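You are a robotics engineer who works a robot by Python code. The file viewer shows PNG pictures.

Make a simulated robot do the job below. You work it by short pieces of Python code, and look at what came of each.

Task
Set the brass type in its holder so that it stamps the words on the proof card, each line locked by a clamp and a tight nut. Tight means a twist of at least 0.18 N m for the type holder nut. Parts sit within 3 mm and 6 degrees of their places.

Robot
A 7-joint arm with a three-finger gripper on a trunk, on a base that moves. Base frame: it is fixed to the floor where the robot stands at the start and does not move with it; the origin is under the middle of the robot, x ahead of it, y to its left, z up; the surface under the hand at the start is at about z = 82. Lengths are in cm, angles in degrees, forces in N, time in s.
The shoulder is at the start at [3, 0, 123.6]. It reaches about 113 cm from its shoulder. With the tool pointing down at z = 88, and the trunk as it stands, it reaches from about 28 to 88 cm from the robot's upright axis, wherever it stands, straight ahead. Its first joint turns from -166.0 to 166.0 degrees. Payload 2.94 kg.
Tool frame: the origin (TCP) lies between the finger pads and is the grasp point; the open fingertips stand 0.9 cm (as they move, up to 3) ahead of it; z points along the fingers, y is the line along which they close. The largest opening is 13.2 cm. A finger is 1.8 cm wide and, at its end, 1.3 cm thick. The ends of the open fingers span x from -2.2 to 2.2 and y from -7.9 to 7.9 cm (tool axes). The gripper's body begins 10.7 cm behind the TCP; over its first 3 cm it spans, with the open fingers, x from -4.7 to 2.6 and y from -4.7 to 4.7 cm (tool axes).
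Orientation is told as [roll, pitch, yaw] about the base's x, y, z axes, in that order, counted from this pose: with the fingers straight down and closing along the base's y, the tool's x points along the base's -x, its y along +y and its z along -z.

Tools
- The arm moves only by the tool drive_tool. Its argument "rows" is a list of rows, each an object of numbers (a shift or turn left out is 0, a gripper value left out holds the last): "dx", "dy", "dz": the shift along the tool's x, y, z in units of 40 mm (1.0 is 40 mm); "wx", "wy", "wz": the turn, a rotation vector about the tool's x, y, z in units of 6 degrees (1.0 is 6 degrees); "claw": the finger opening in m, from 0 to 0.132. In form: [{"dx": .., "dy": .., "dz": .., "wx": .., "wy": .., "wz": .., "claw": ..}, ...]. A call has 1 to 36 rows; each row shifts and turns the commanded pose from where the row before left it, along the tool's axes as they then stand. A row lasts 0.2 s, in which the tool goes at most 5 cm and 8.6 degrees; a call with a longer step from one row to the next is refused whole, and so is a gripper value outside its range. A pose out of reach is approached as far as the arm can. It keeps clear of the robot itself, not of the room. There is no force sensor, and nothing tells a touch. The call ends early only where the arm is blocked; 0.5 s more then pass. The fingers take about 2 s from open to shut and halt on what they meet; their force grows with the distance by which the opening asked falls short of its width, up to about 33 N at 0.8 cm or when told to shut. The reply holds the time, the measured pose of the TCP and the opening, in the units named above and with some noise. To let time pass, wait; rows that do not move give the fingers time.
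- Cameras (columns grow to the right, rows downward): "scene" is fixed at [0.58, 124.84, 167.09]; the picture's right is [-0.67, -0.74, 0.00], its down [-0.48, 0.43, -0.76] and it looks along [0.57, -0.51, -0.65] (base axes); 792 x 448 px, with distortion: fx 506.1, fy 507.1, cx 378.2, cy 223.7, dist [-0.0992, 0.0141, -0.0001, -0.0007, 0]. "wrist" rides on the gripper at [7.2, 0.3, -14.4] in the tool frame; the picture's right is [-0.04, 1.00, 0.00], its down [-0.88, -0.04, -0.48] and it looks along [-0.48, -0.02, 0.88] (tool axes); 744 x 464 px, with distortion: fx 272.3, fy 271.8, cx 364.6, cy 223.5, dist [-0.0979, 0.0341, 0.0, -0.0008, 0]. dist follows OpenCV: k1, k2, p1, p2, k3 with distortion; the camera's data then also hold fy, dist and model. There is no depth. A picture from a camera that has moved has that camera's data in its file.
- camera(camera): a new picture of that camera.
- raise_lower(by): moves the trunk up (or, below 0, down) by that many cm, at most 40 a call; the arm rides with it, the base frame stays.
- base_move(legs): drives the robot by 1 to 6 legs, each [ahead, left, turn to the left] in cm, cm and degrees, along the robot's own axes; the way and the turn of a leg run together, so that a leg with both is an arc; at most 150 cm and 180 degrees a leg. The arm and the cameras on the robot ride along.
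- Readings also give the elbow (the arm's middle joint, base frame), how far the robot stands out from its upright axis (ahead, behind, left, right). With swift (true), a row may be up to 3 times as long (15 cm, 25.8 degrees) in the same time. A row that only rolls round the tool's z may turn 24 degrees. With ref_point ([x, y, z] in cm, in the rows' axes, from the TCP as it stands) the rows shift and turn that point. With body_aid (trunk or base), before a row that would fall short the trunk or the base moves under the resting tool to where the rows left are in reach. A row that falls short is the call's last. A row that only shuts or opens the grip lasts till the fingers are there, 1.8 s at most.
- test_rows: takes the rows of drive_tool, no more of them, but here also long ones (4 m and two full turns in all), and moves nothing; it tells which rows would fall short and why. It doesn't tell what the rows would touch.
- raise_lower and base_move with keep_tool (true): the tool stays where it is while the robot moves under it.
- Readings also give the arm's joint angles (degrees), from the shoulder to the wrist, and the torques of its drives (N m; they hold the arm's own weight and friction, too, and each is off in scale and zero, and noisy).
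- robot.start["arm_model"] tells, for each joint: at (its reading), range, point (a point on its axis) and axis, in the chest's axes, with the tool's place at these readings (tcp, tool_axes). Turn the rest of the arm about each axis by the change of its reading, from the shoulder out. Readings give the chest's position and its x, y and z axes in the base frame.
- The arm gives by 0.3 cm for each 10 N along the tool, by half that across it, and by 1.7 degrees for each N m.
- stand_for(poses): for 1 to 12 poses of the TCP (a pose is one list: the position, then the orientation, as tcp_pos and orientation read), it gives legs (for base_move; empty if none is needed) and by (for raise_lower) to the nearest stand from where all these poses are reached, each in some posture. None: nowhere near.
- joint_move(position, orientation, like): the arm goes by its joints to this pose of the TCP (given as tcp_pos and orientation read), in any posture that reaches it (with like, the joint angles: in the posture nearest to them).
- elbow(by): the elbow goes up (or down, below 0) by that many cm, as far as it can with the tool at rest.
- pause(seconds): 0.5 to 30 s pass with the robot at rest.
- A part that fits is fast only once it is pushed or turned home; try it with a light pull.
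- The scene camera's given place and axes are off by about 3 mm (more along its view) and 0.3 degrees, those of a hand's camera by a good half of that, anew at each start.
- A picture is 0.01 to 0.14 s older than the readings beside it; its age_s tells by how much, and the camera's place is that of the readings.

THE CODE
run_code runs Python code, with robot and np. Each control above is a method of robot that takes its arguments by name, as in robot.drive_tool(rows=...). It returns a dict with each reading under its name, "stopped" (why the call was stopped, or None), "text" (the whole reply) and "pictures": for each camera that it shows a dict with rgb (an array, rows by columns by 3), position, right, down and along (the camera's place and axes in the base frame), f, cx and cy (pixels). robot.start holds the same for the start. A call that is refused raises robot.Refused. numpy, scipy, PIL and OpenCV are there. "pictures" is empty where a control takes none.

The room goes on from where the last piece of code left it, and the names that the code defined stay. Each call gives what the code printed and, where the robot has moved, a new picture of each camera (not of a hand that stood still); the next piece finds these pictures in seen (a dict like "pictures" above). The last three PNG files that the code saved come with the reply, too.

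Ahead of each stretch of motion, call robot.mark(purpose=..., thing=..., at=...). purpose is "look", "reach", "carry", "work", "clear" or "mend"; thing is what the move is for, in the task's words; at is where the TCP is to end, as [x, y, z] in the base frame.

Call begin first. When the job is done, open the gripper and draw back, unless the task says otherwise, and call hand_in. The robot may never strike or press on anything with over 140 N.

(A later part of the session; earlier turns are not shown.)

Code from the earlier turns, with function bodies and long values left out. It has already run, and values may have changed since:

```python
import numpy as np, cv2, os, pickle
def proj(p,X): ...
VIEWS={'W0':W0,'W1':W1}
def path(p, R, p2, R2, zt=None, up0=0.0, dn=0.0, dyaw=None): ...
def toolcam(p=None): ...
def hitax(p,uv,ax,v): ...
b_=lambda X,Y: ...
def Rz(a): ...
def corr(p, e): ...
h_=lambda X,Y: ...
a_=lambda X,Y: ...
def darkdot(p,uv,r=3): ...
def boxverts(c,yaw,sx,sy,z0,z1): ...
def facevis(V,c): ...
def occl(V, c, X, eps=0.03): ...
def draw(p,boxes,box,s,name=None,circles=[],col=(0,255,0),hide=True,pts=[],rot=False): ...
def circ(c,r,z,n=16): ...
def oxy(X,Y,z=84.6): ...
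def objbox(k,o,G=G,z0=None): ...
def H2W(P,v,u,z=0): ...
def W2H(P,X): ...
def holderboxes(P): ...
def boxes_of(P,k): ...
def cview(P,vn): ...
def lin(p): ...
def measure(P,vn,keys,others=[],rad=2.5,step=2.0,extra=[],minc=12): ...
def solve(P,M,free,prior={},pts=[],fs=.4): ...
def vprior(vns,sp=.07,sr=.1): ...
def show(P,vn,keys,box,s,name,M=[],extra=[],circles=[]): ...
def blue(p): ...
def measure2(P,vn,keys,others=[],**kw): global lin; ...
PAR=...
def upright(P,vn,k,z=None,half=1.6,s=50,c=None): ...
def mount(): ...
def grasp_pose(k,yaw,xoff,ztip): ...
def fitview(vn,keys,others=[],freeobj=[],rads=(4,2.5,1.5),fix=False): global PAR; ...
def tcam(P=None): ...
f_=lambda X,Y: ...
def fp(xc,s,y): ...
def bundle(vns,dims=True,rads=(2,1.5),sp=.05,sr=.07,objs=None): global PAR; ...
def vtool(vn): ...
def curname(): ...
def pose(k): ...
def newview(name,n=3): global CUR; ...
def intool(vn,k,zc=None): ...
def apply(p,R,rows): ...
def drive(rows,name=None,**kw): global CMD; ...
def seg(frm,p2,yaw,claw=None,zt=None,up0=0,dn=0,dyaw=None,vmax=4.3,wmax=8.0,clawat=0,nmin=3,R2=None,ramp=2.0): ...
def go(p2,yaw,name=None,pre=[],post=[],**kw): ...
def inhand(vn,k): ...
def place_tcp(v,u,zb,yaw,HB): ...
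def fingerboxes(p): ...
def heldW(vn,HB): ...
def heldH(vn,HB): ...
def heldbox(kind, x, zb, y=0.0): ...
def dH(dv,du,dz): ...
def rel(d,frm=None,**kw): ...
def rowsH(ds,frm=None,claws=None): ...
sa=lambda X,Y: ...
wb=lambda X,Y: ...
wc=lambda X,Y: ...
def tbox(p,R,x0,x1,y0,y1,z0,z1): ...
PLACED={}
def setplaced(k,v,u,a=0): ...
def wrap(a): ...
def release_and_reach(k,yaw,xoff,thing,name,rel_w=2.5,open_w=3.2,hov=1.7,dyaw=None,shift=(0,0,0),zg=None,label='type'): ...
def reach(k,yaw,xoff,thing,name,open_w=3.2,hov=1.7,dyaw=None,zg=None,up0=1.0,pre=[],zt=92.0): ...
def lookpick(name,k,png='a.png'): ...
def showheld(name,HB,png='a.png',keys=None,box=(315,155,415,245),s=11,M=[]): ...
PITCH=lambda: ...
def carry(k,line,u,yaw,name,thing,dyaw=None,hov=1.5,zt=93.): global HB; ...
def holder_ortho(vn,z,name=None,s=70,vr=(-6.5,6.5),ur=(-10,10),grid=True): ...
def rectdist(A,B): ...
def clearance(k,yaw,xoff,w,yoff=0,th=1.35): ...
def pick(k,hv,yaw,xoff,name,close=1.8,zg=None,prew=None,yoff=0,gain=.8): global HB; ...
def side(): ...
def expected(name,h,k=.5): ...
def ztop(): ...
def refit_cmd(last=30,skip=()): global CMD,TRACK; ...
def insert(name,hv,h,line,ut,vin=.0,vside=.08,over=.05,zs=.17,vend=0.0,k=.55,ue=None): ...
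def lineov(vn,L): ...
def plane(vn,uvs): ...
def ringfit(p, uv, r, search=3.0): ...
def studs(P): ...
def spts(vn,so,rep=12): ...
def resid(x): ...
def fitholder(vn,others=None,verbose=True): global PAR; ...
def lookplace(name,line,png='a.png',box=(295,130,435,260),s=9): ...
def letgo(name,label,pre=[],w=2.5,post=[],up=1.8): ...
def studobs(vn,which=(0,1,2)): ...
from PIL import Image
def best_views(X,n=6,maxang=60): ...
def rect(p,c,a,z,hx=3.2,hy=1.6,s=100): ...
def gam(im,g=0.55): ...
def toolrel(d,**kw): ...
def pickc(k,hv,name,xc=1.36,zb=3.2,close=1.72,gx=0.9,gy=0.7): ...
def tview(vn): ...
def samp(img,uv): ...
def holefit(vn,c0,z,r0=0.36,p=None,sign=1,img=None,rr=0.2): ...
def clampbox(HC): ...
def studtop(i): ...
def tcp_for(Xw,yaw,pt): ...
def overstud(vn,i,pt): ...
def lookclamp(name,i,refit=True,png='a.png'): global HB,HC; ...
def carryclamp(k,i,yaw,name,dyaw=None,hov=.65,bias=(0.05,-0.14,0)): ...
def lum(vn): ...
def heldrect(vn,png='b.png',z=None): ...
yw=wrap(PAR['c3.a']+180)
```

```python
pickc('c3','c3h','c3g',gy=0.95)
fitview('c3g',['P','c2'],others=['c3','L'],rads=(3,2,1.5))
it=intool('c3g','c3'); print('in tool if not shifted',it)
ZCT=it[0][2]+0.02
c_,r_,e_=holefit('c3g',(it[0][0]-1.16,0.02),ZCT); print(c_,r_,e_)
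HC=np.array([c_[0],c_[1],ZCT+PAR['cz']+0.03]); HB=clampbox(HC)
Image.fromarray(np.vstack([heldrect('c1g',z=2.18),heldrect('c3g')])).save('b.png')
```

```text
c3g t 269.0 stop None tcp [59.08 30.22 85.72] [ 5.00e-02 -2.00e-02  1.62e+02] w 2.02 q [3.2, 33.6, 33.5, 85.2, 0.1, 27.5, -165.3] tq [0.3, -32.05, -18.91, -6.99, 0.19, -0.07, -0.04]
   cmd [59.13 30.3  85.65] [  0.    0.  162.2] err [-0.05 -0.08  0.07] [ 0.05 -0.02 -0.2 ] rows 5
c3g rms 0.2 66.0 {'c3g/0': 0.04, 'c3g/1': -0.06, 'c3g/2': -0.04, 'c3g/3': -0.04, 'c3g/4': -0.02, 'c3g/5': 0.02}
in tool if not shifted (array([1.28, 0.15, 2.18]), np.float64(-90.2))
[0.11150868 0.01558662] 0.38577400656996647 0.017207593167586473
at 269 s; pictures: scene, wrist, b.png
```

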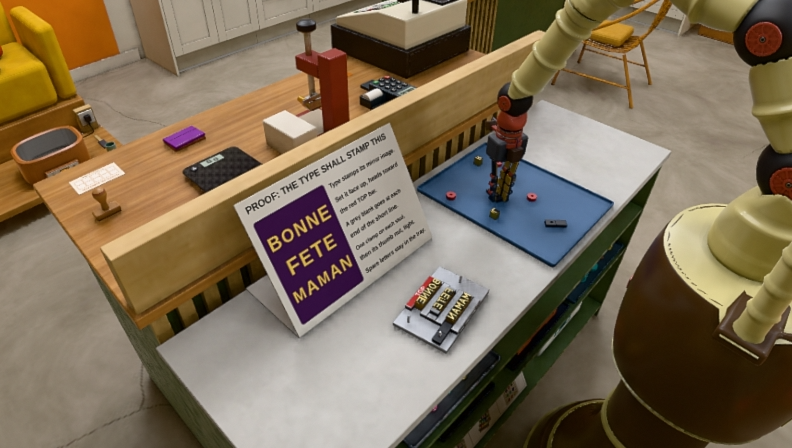

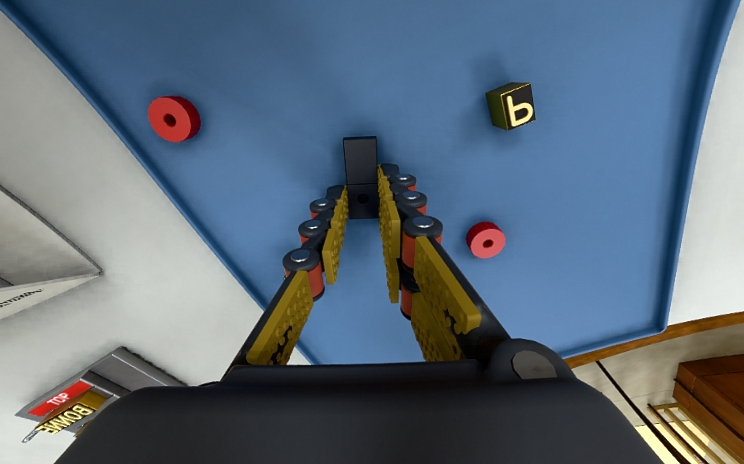

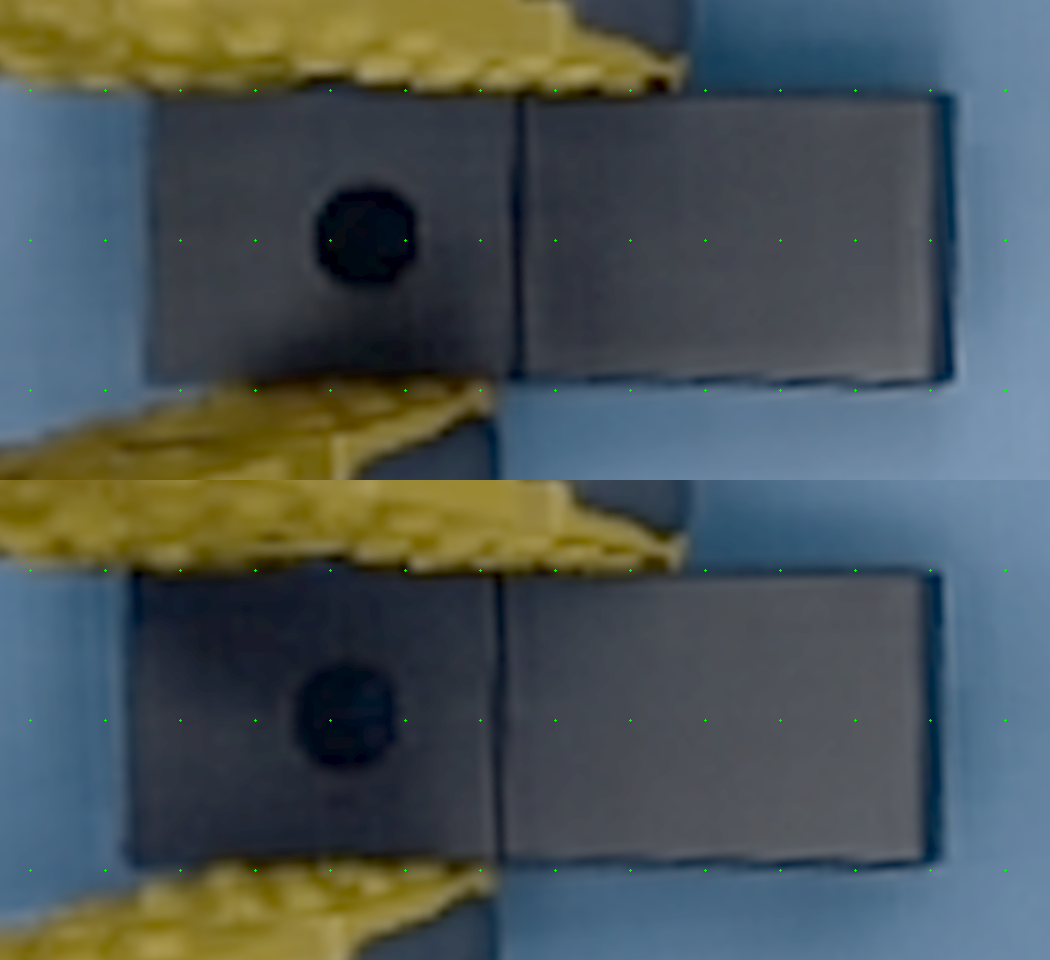

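```python
def prof(vn,z,axis,lo,hi,olo,ohi,n=600):
    img=np.asarray(VIEWS[vn]['rgb'],float).mean(-1); t=np.linspace(lo,hi,n); acc=0
    for o in np.linspace(olo,ohi,15):
        X=np.c_[t,np.full(n,o),np.full(n,z)] if axis==0 else np.c_[np.full(n,o),t,np.full(n,z)]
        acc=acc+samp(img,proj(tcam(),X))
    return t,acc/15
import matplotlib
matplotlib.use('Agg')
import matplotlib.pyplot as plt
fig,ax=plt.subplots(2,1,figsize=(13,9))
for vn,sh in [('c1g',0.25),('c3g',0.115)]:
    t,f=prof(vn,2.18,0,-2,4.8,-.6,.6); ax[0].plot(t-sh,f,label=vn)
    t,f=prof(vn,2.18,1,-1.5,1.5,2.7,3.7); ax[1].plot(t,f,label=vn)
ax[0].legend(); ax[0].set_xticks(np.arange(-2,4.6,.25)); ax[0].grid(); ax[1].set_xticks(np.arange(-1.5,1.5,.1)); ax[1].grid(); plt.tight_layout(); plt.savefig('a.png'); plt.close()
```

```text
Traceback (most recent call last):
  File "code111", line 7, in <module>
    import matplotlib
ModuleNotFoundError: No module named 'matplotlib'
at 269 s; pictures: none, as the robot has not moved
```

```python
def peaks(t,f,wins):
    g=np.gradient(f,t); out=[]
    for lo,hi,kind in wins:
        m=(t>lo)&(t<hi)
        s={'min':-f,'up':g,'dn':-g}[kind][m]
        out.append(round(float(t[m][np.argmax(s)]),3))
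    return out
def clampedges(vn,z,xh):
    t,f=prof(vn,z,0,-2,4.8,-.6,.6,1400)
    a=peaks(t,f,[(xh-1.75,xh-1.25,'dn'),(xh+.8,xh+1.2,'min'),(xh+3.6,xh+3.9,'dn'),(xh+3.75,xh+4.1,'min'),(xh+3.8,xh+4.2,'up')])
    t,f=prof(vn,z,1,-1.5,1.5,2.7,3.7); b=peaks(t,f,[(-1.2,-.8,'dn'),(-1.1,-.8,'min'),(.8,1.2,'min'),(.8,1.2,'up')])
    return a,b
for vn,xh in [('c1g',.25),('c1p',.25),('c1q',.25),('c3g',.115)]:
    a,b=clampedges(vn,2.18,xh); print(vn,a,b,'back->noseband',round(a[3]-a[0],3),'seam->band',round(a[3]-a[1],3),'w',round(b[3]-b[0],3))
```

```text
c1g [-1.227, 1.252, 3.998, 4.11, 4.178] [-0.994, -0.949, 0.979, 1.019] back->noseband 5.337 seam->band 2.858 w 2.013
c1p [-1.222, 1.257, 3.993, 4.047, 4.168] [-0.989, -0.934, 0.974, 1.014] back->noseband 5.269 seam->band 2.79 w 2.003
c1q [-1.222, 1.257, 4.008, 4.324, 4.397] [-0.994, -0.939, 0.989, 1.099] back->noseband 5.546 seam->band 3.067 w 2.093
c3g [-1.368, 1.135, 3.93, 4.022, 4.1] [-1.004, -0.959, 0.989, 1.029] back->noseband 5.39 seam->band 2.887 w 2.033
at 269 s; pictures: none, as the robot has not moved
```

```python
ZCT=2.05
c_,r_,e_=holefit('c3g',(0.17,0.02),ZCT); print(c_,r_,e_)
HC=np.array([c_[0],c_[1],ZCT+PAR['cz']+0.03]); HB=clampbox(HC)
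lookclamp.__defaults__=(False,'a.png')
d=carryclamp('c3',0,PAR['H.a']+90,'c3p',hov=.7)
showheld('c3p',HB,png='c.png',keys=['H']+list(PLACED),box=(315,75,495,235),s=7)
```

```text
[0.17534905 0.02045583] 0.382216886889348 0.01698276623170052
c3p t 272.5 stop None tcp [45.4  77.43 88.97] [  0.13   0.14 103.28] w 2.02 q [-44.9, 35.0, 30.3, 79.9, -0.1, 34.7, -58.3] tq [0.03, -33.34, -19.93, -8.32, 0.24, 0.02, -0.04]
   cmd [45.23 77.43 88.9 ] [  0.     0.   103.58] err [ 0.17 -0.01  0.08] [ 0.13  0.14 -0.31] rows 15
c3p rms 0.36 [0.02, -0.04, 0.07, 0.02, 0.01, 0.1] studs []
hole-stud (v,u,z) [0.097 0.052 0.847] vis-cmd inH [ 0.15 -0.08  0.15] [  0.13   0.12 103.38]
at 272 s; pictures: scene, wrist, a.png, c.png
```

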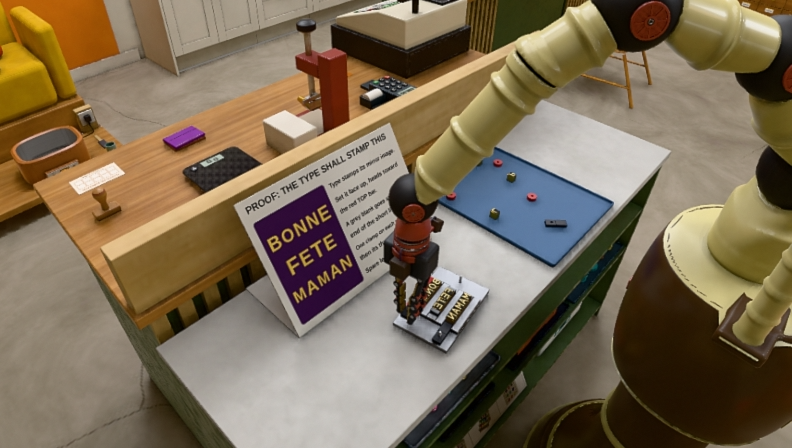

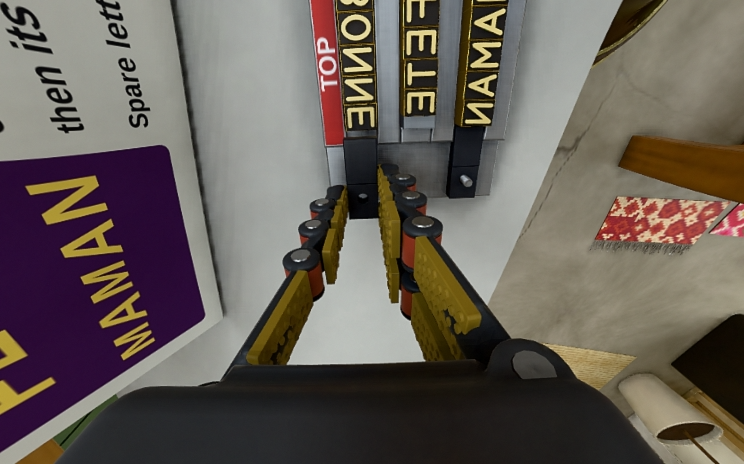

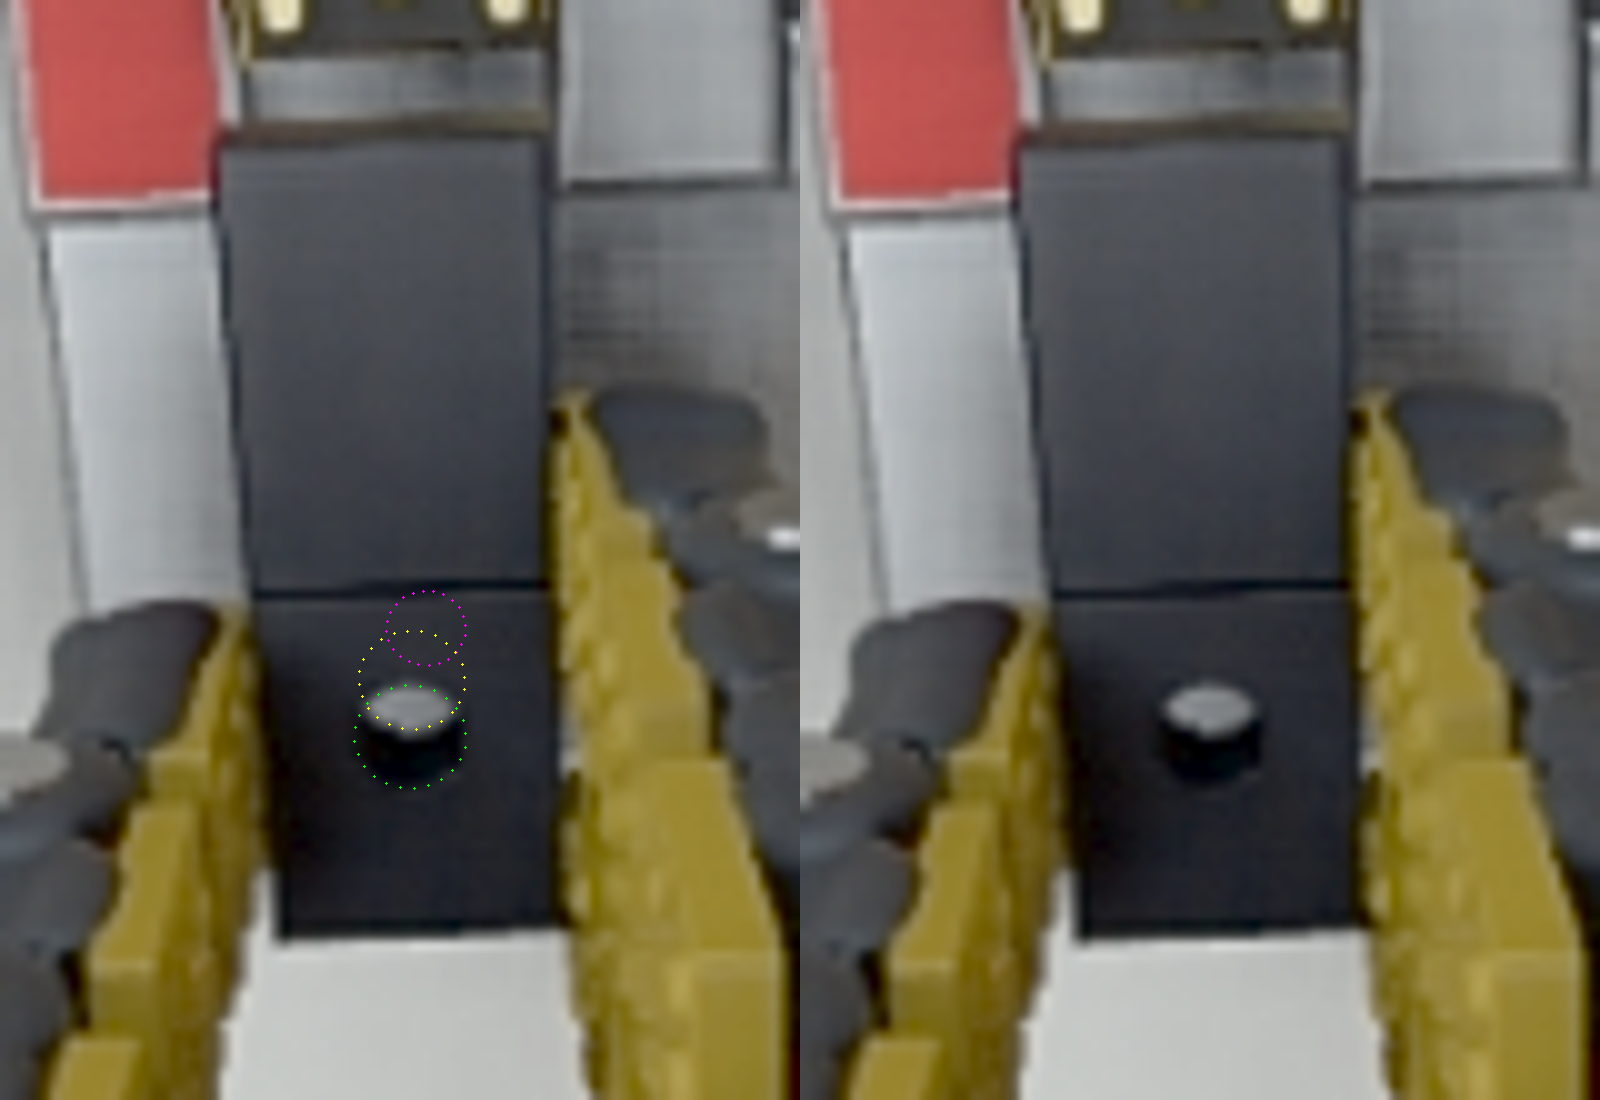

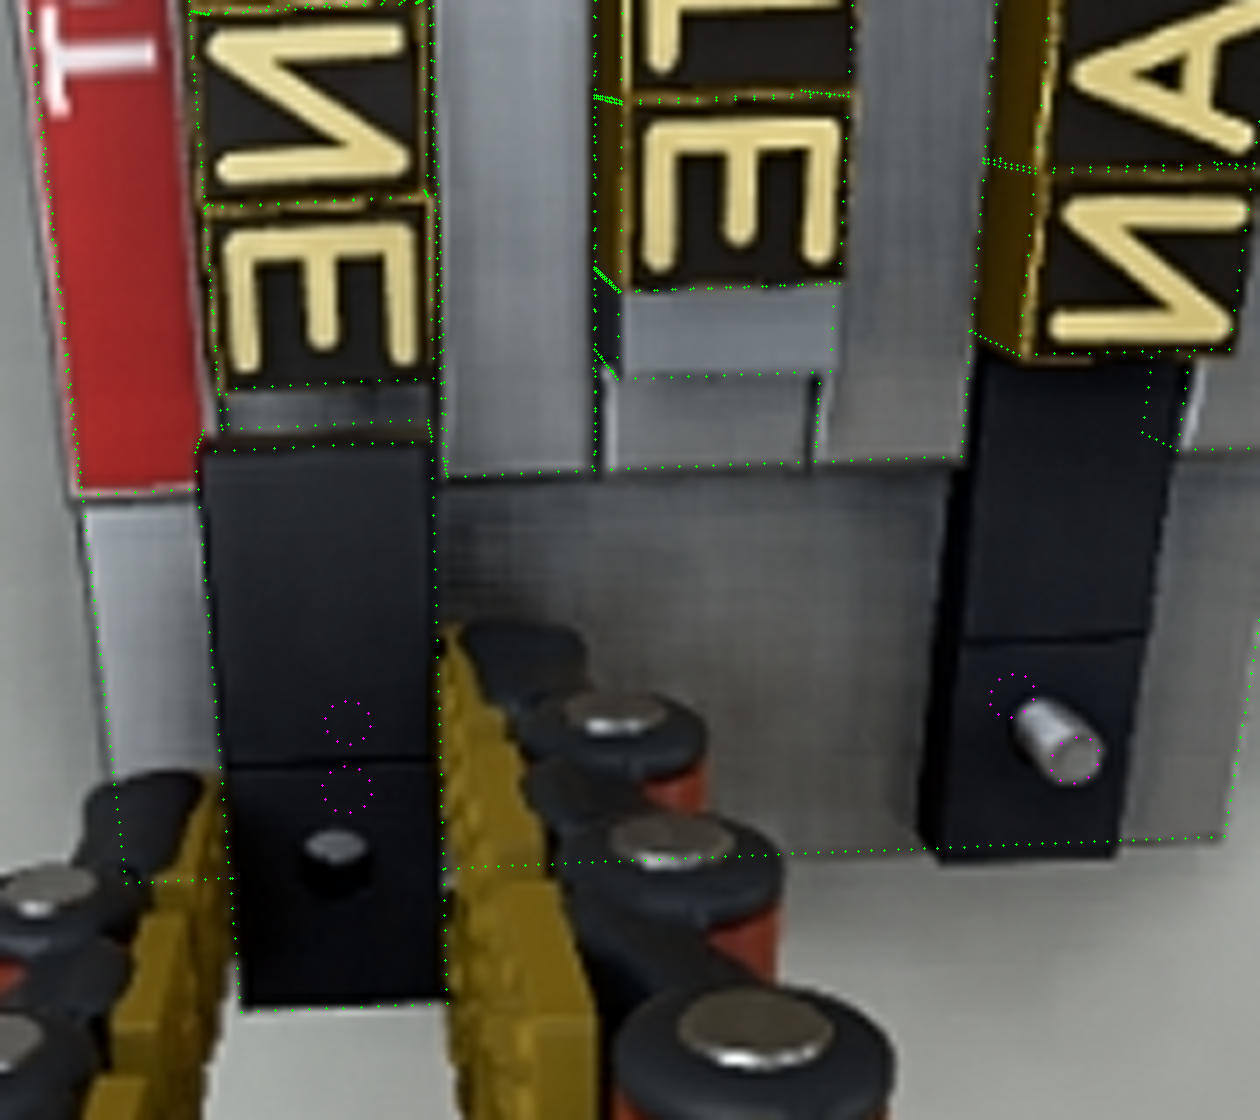

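```python
drive(rowsH([(-0.07,-0.05,-0.25),(-0.03,-0.02,-0.27),(0,0,-0.15)]),'c3q')
d=lookclamp('c3q',0)
```

```text
c3q t 273.9 stop None tcp [45.4  77.25 88.27] [1.3000e-01 4.0000e-02 1.0326e+02] w 2.02 q [-44.8, 35.3, 30.6, 80.0, 0.0, 33.8, -58.5] tq [0.5, -33.29, -19.79, -8.01, 0.15, 0.18, -0.04]
   cmd [45.15 77.34 88.23] [  0.     0.   103.58] err [ 0.24 -0.09  0.05] [ 0.13  0.04 -0.32] rows 3
c3q rms 0.35 [-0.08, -0.04, 0.0, 0.0, 0.0, 0.08] studs []
hole-stud (v,u,z) [-0.045 -0.097  0.083] vis-cmd inH [ 0.11 -0.16  0.05] [1.3000e-01 4.0000e-02 1.0334e+02]
at 274 s; pictures: scene, wrist, a.png
```

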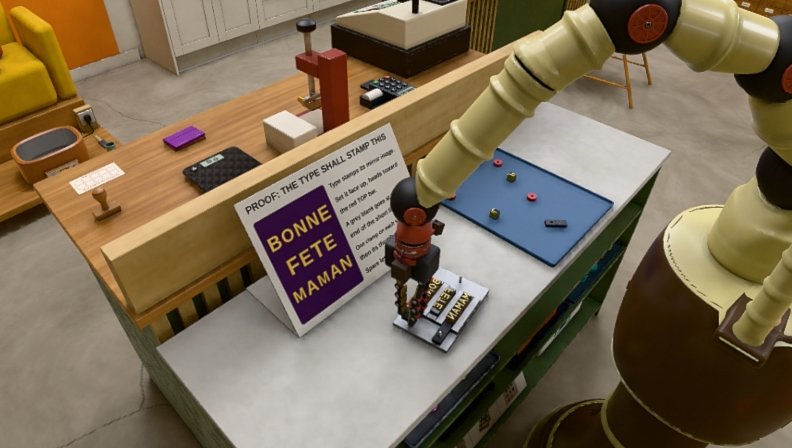

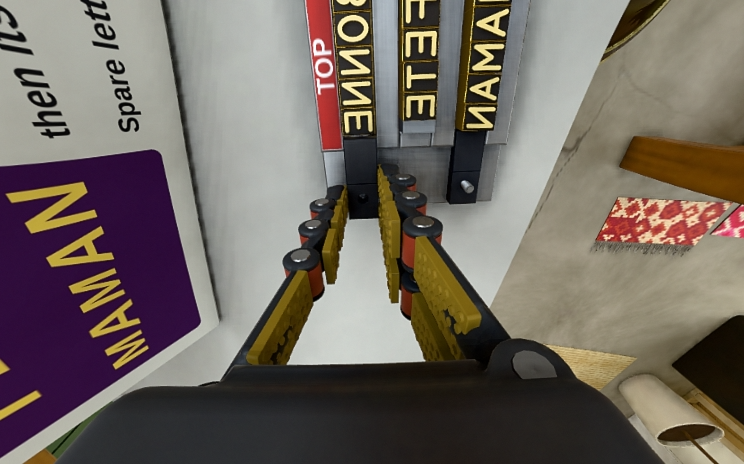

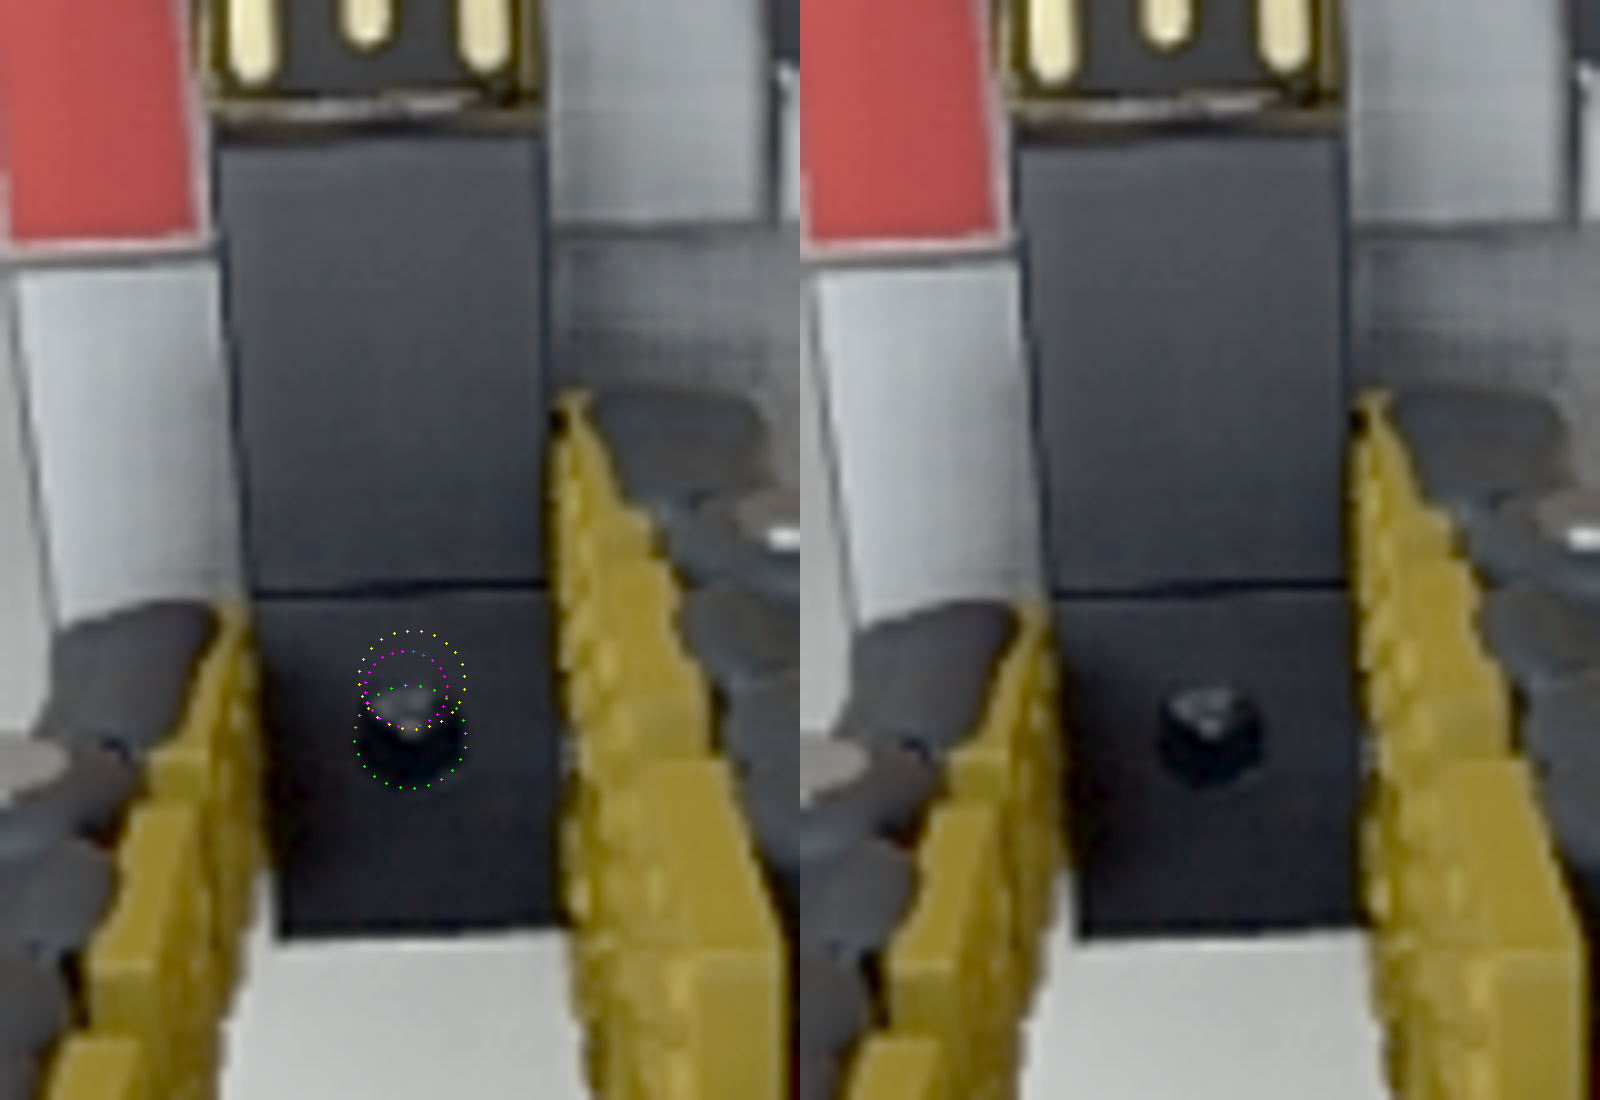

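```python
drive(rowsH([(0.05,0.07,-0.03),(0,0,-0.15),(0,0,-0.15),(0,0,-0.15)]),'c3q2')
d=lookclamp('c3q2',0)
```

```text
c3q2 t 274.9 stop None tcp [45.32 77.28 87.69] [2.000e-01 1.000e-02 1.033e+02] w 2.02 q [-44.9, 35.9, 30.7, 79.6, 0.0, 33.6, -58.4] tq [0.76, -33.45, -19.84, -8.04, 0.18, 0.05, -0.06]
   cmd [45.18 77.42 87.75] [  0.     0.   103.58] err [ 0.14 -0.14 -0.06] [ 0.2   0.01 -0.28] rows 4
c3q2 rms 0.33 [-0.01, 0.03, 0.1, 0.03, 0.01, 0.1] studs []
hole-stud (v,u,z) [-0.027  0.015 -0.405] vis-cmd inH [ 0.08 -0.13  0.05] [ 2.000e-01 -2.000e-02  1.034e+02]
at 275 s; pictures: scene, wrist, a.png
```

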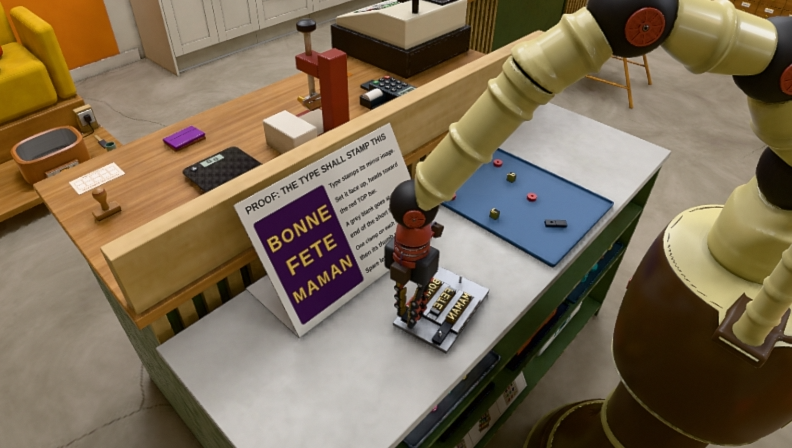

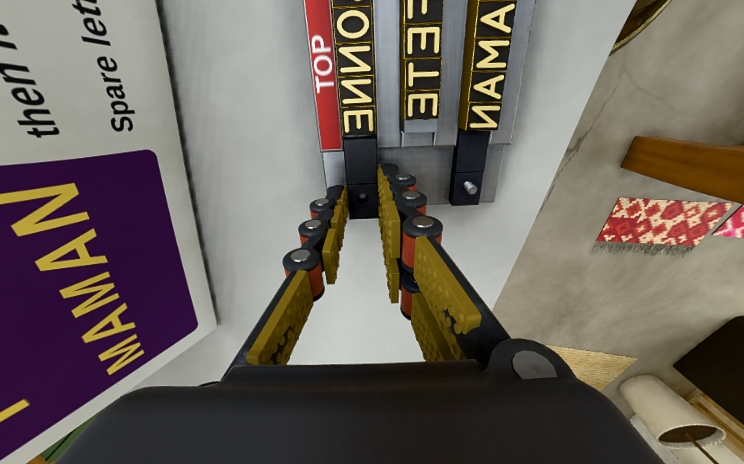

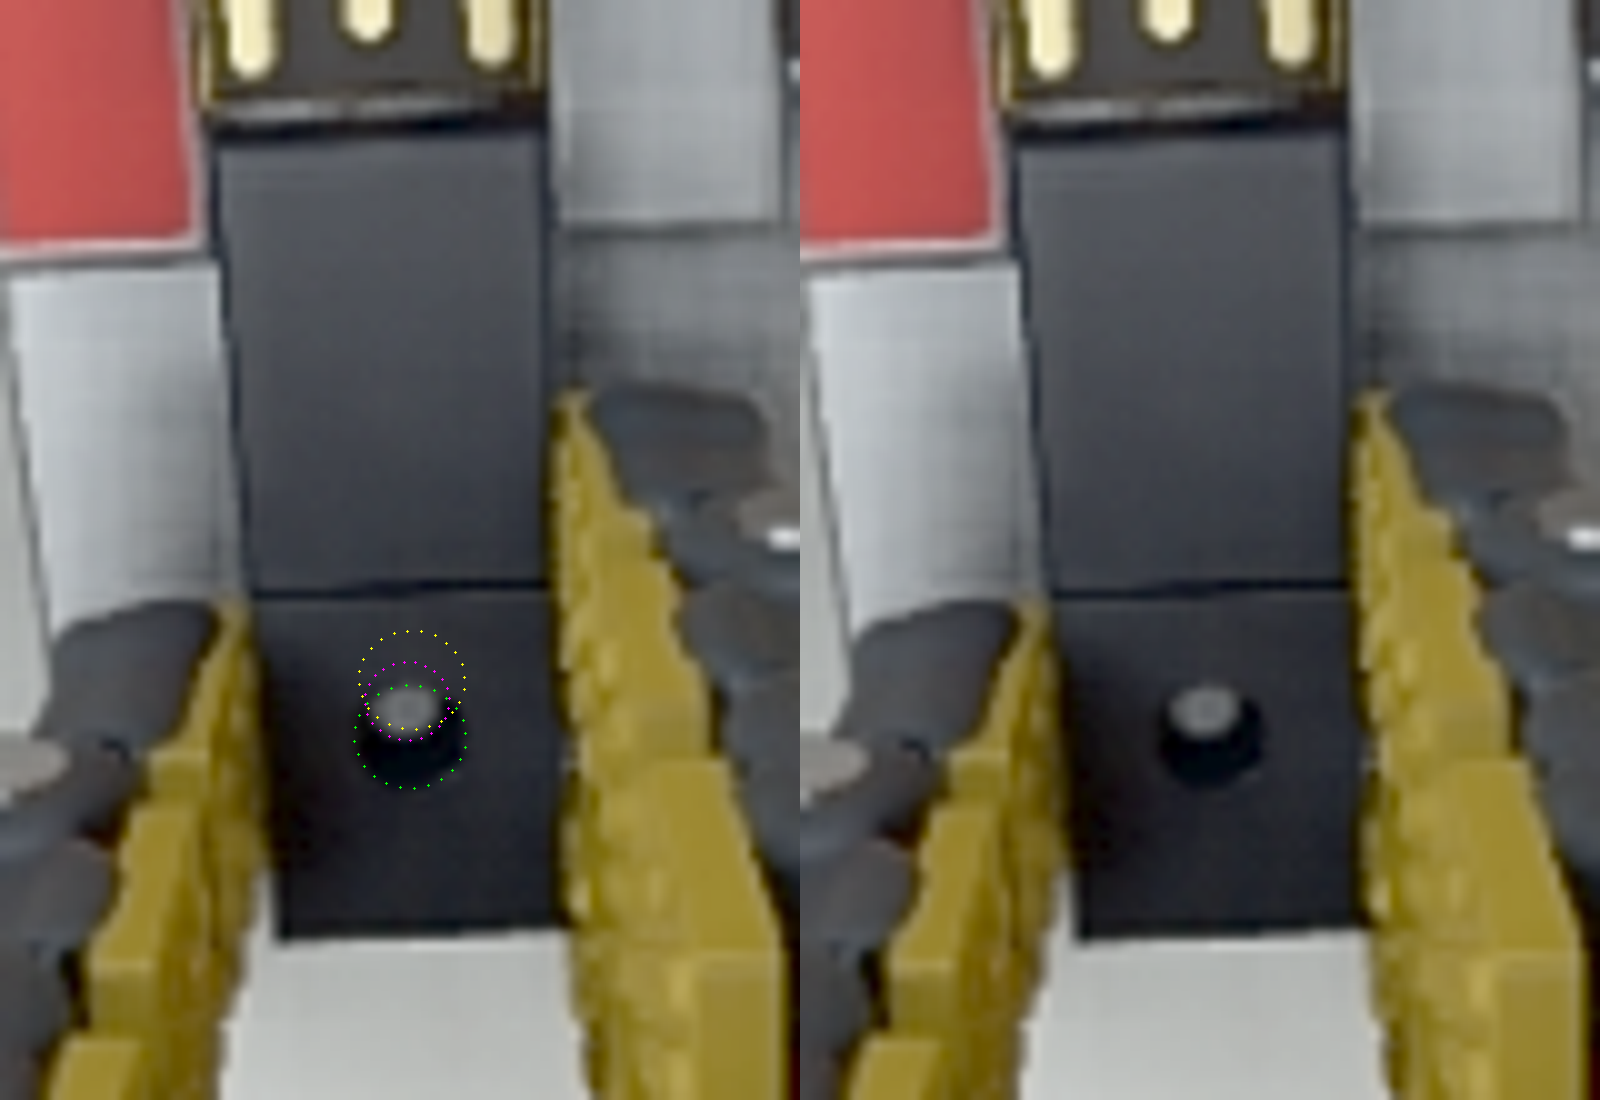

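```python
drive(rowsH([(0.01,0.0,-0.3),(0,0,-0.45),(0,0,-0.45),(0,0,-0.3),(0,0,-0.15),(0,0,-0.08)]),'c3s')
d=lookclamp('c3s',0)
```

```text
c3s t 276.4 stop None tcp [45.27 77.31 86.19] [8.0000e-02 1.7000e-01 1.0334e+02] w 2.02 q [-44.9, 37.5, 31.0, 78.7, 0.0, 32.6, -58.4] tq [-0.83, -30.19, -18.38, -7.58, 0.26, -0.06, 0.02]
   cmd [45.19 77.43 86.02] [  0.     0.   103.58] err [ 0.07 -0.12  0.17] [ 0.08  0.17 -0.25] rows 6
c3s rms 0.35 [0.05, -0.02, 0.1, 0.04, 0.01, 0.11] studs [(0, [-0.1, 1.3])]
hole-stud (v,u,z) [-0.018 -0.016 -1.908] vis-cmd inH [ 0.08 -0.15  0.27] [9.0000e-02 1.4000e-01 1.0345e+02]
at 276 s; pictures: scene, wrist, a.png
```

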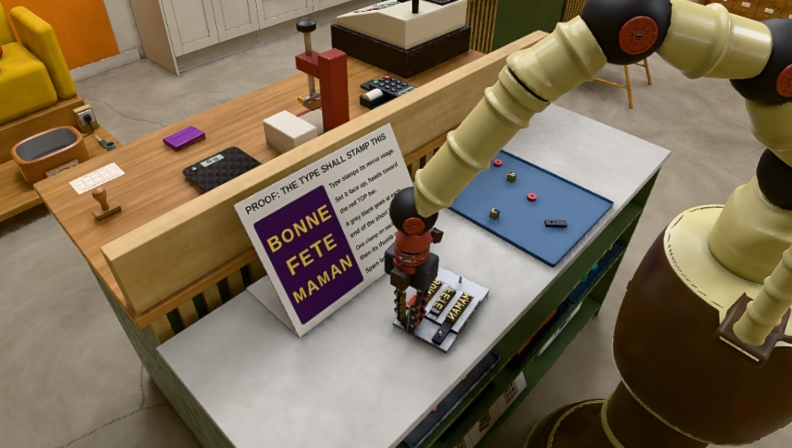

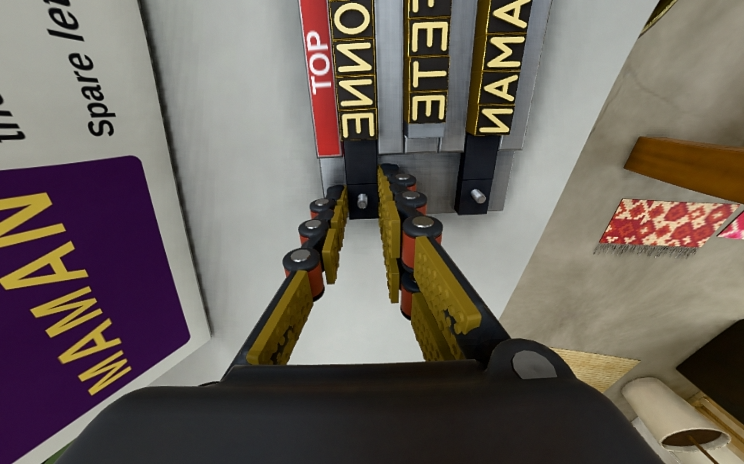

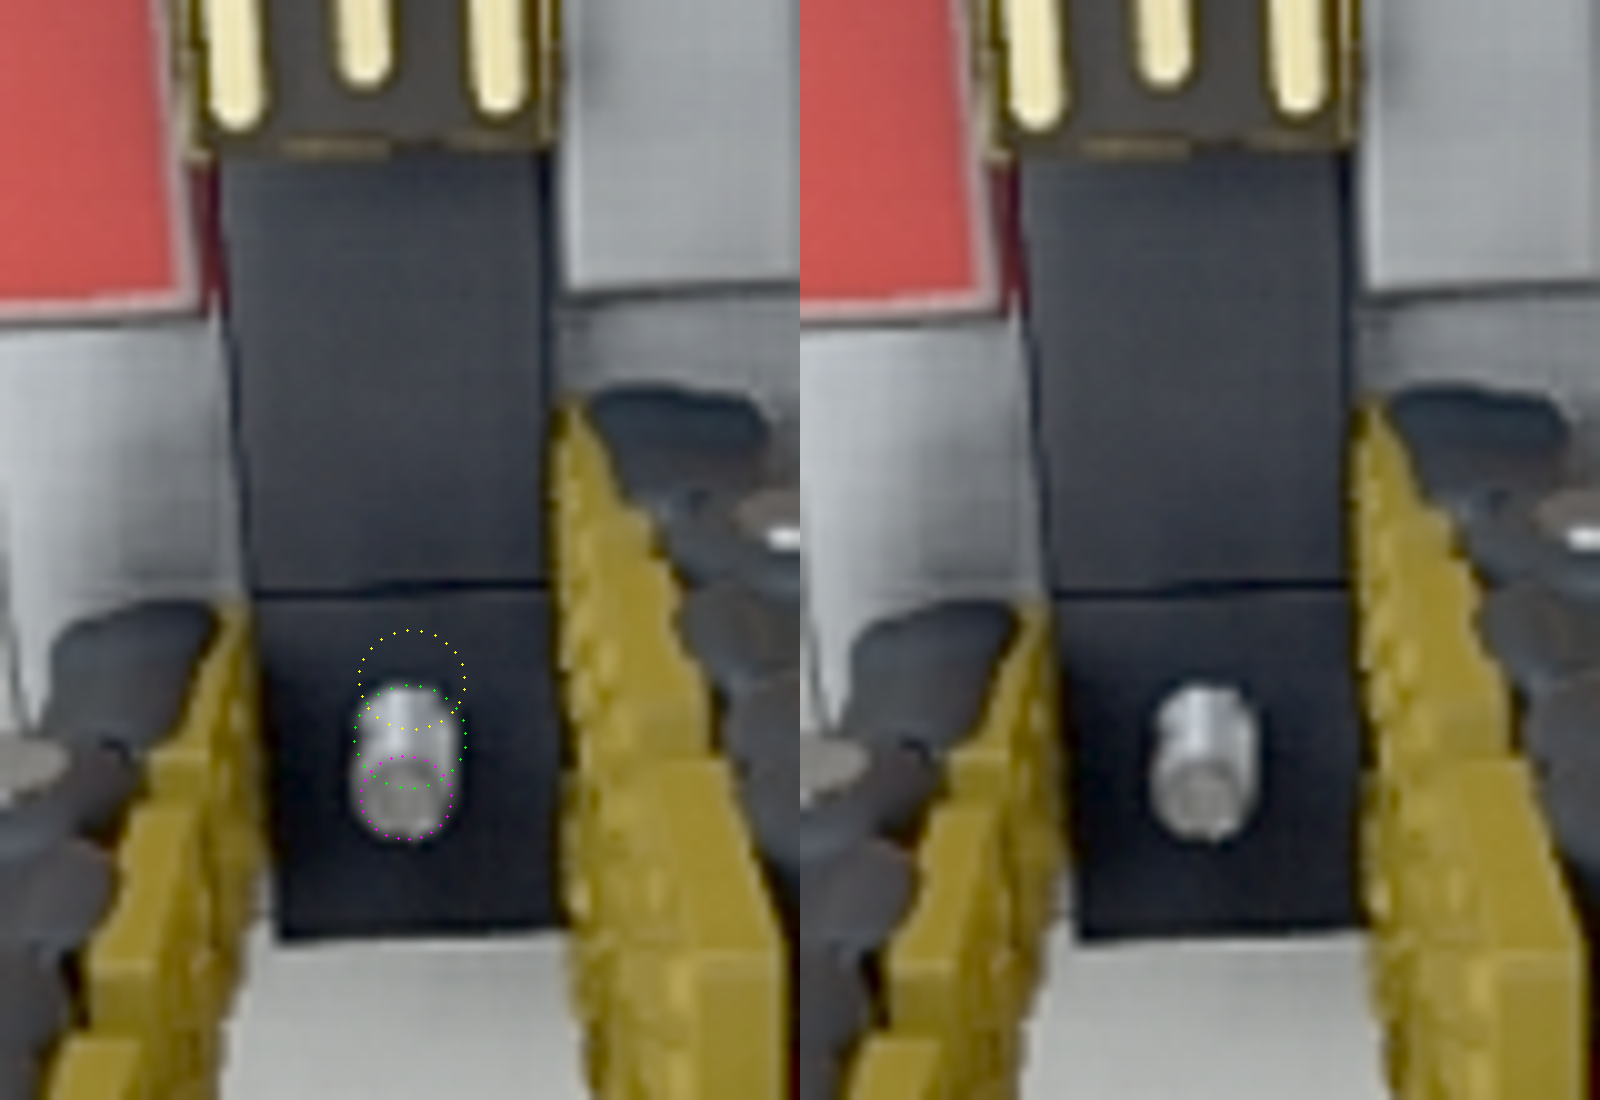

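```python
letgo('c3r','clamp',w=2.7,up=2.2)
yw=wrap(PAR['c2.a']+180); print(yw,clearance('c2',yw,1.36,2.9))
reach('c2',yw,1.36,'clamp','c2h',open_w=2.9,zg=0.25,hov=1.7)
lookpick('c2h','c2')
Image.fromarray(gam(np.asarray(VIEWS['c3r']['rgb']),.7)[60:240,300:520]).resize((1100,900),Image.BICUBIC).save('b.png')
```

```text
c3r t 278.5 stop None tcp [45.3  77.43 88.38] [1.3000e-01 1.0000e-01 1.0329e+02] w 2.68 q [-45.0, 35.5, 30.6, 79.6, -0.1, 34.1, -58.3] tq [0.48, -33.31, -19.98, -8.14, 0.25, 0.04, -0.05]
   cmd [45.19 77.43 88.22] [  0.     0.   103.58] err [0.11 0.   0.16] [ 0.13  0.1  -0.3 ] rows 5
c3r rms 0.37 [0.04, -0.15, -0.07, -0.02, -0.02, 0.13] studs [(0, [-0.5, -0.0])]
44.6524409063837 [(np.float64(10.68), 'pair', 'L'), (np.float64(11.98), 'single', 'L')]
c2h t 282.1 stop None tcp [43.2  28.06 87.63] [-1.600e-01 -4.000e-02  4.449e+01] w 2.87 q [7.1, 15.4, 43.5, 106.2, 0.2, 14.6, -51.9] tq [0.44, -22.21, -16.17, -4.88, 0.26, 0.15, -0.05]
   cmd [43.32 28.22 87.45] [ 0.    0.   44.65] err [-0.11 -0.16  0.18] [-0.16 -0.04 -0.17] rows 15
c2h rms 0.23 107.0 {'c2h/0': 0.02, 'c2h/1': 0.04, 'c2h/2': -0.08, 'c2h/3': 0.02, 'c2h/4': 0.05, 'c2h/5': 0.06}
c2h rms 0.26 104.0 {'c2.x': 42.34, 'c2.y': 27.25, 'c2.a': -135.56}
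vis tcp [43.21 28.11 87.55] [-1.100e-01 -2.000e-02  4.455e+01] vis-cmd [-0.11 -0.11  0.1 ] in tool (array([1.22, 0.01, 4.04]), np.float64(-89.9))
at 282 s; pictures: scene, wrist, a.png, b.png
```

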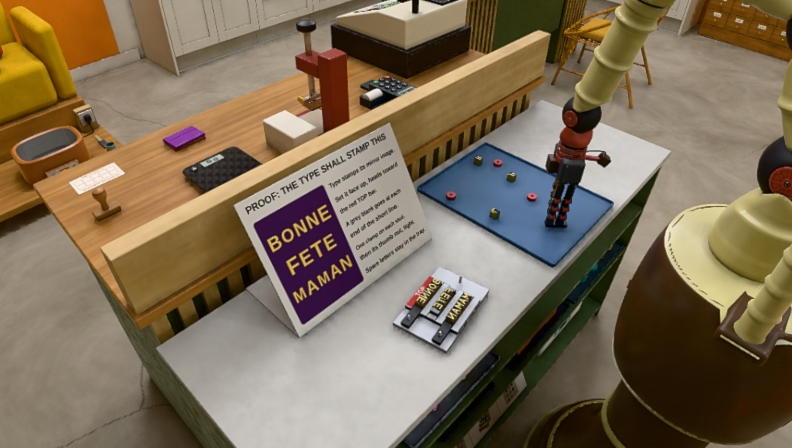

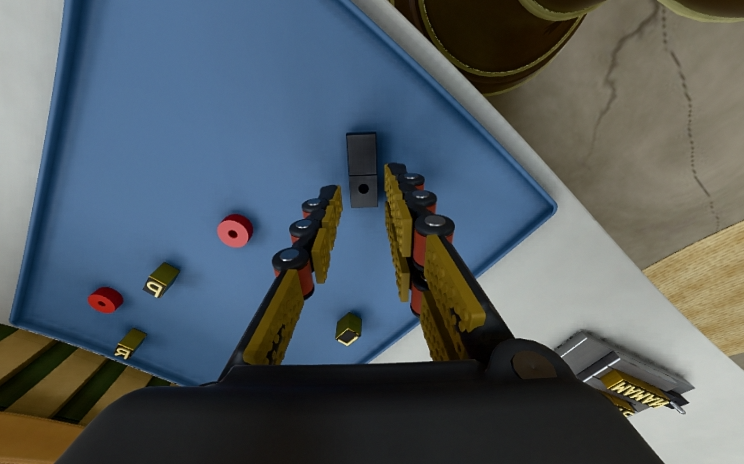

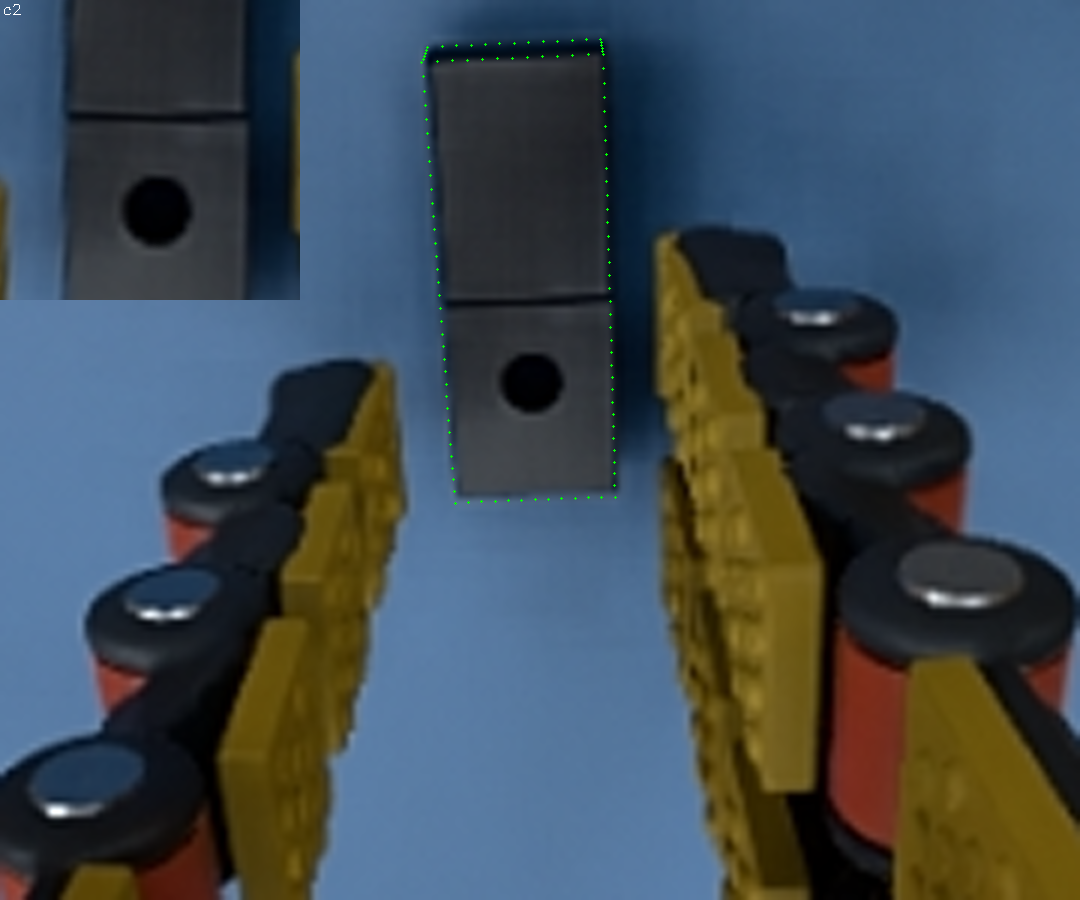

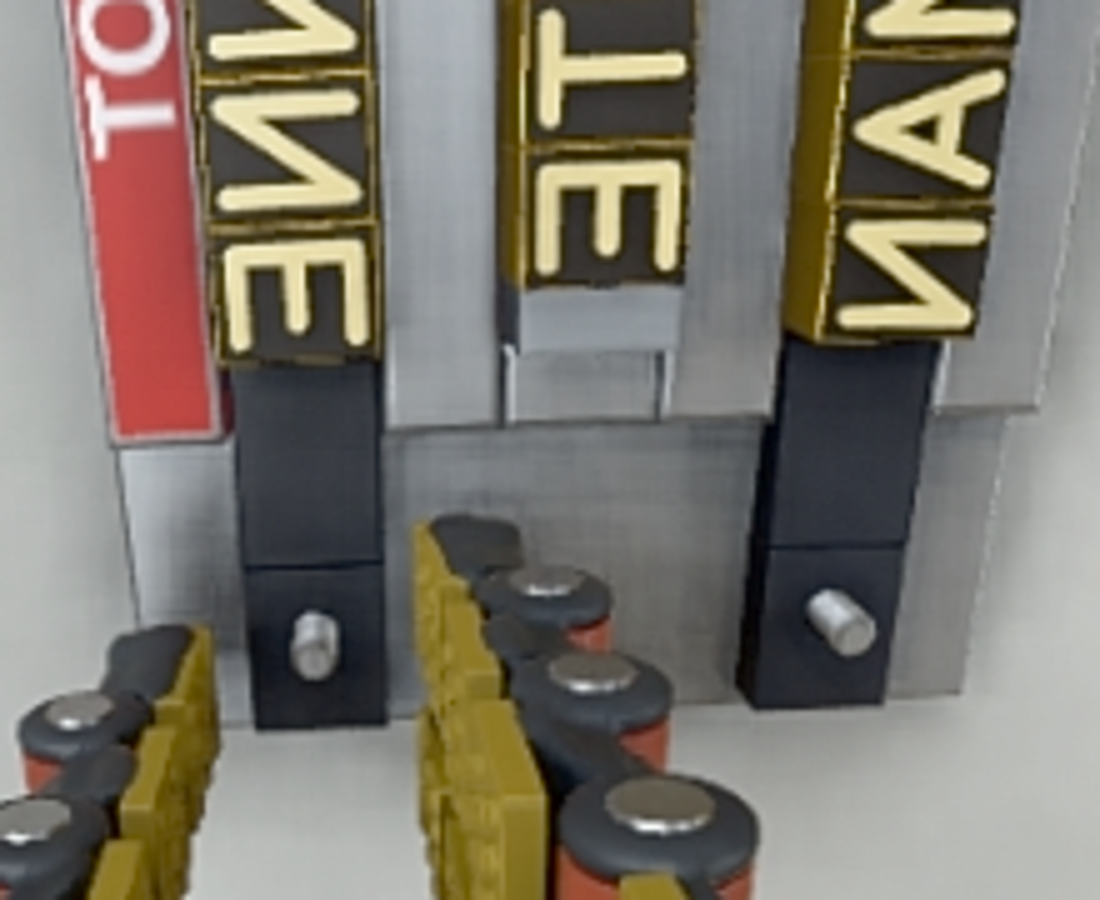

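```python
pickc('c2','c2h','c2g',gy=0.7,zb=3.25)
fitview('c2g',['P','L','R'],others=['c2'],rads=(3,2,1.5))
it=intool('c2g','c2'); print('in tool if not shifted',it)
c_,r_,e_=holefit('c2g',(it[0][0]-1.16,0.02),2.18); print(c_,r_,e_)
a,b=clampedges('c2g',2.18,c_[0]); print(a,b,'back->noseband',round(a[3]-a[0],3),'seam->band',round(a[3]-a[1],3),'w',round(b[3]-b[0],3))
Image.fromarray(np.vstack([heldrect('c1g',z=2.18),heldrect('c2g',z=2.18)])).save('b.png')
```

```text
c2g t 284.1 stop None tcp [43.2  28.2  85.77] [ 0.06  0.   44.18] w 1.99 q [7.0, 17.6, 44.3, 104.7, 0.1, 13.3, -51.4] tq [-0.15, -23.78, -15.41, -3.77, 0.14, 0.01, 0.04]
   cmd [43.4  28.31 85.71] [ 0.    0.   44.44] err [-0.2  -0.11  0.06] [ 0.06  0.   -0.26] rows 5
c2g rms 0.23 85.0 {'c2g/0': 0.05, 'c2g/1': -0.05, 'c2g/2': -0.02, 'c2g/3': -0.03, 'c2g/4': -0.02, 'c2g/5': -0.0}
in tool if not shifted (array([ 1.27, -0.01,  2.24]), np.float64(-90.3))
[0.13552964 0.01035571] 0.3905176162328683 0.005175258539581185
[-1.358, 1.145, 3.901, 3.983, 4.076] [-0.979, -0.934, 0.989, 1.029] back->noseband 5.341 seam->band 2.838 w 2.008
at 284 s; pictures: scene, wrist, b.png
```

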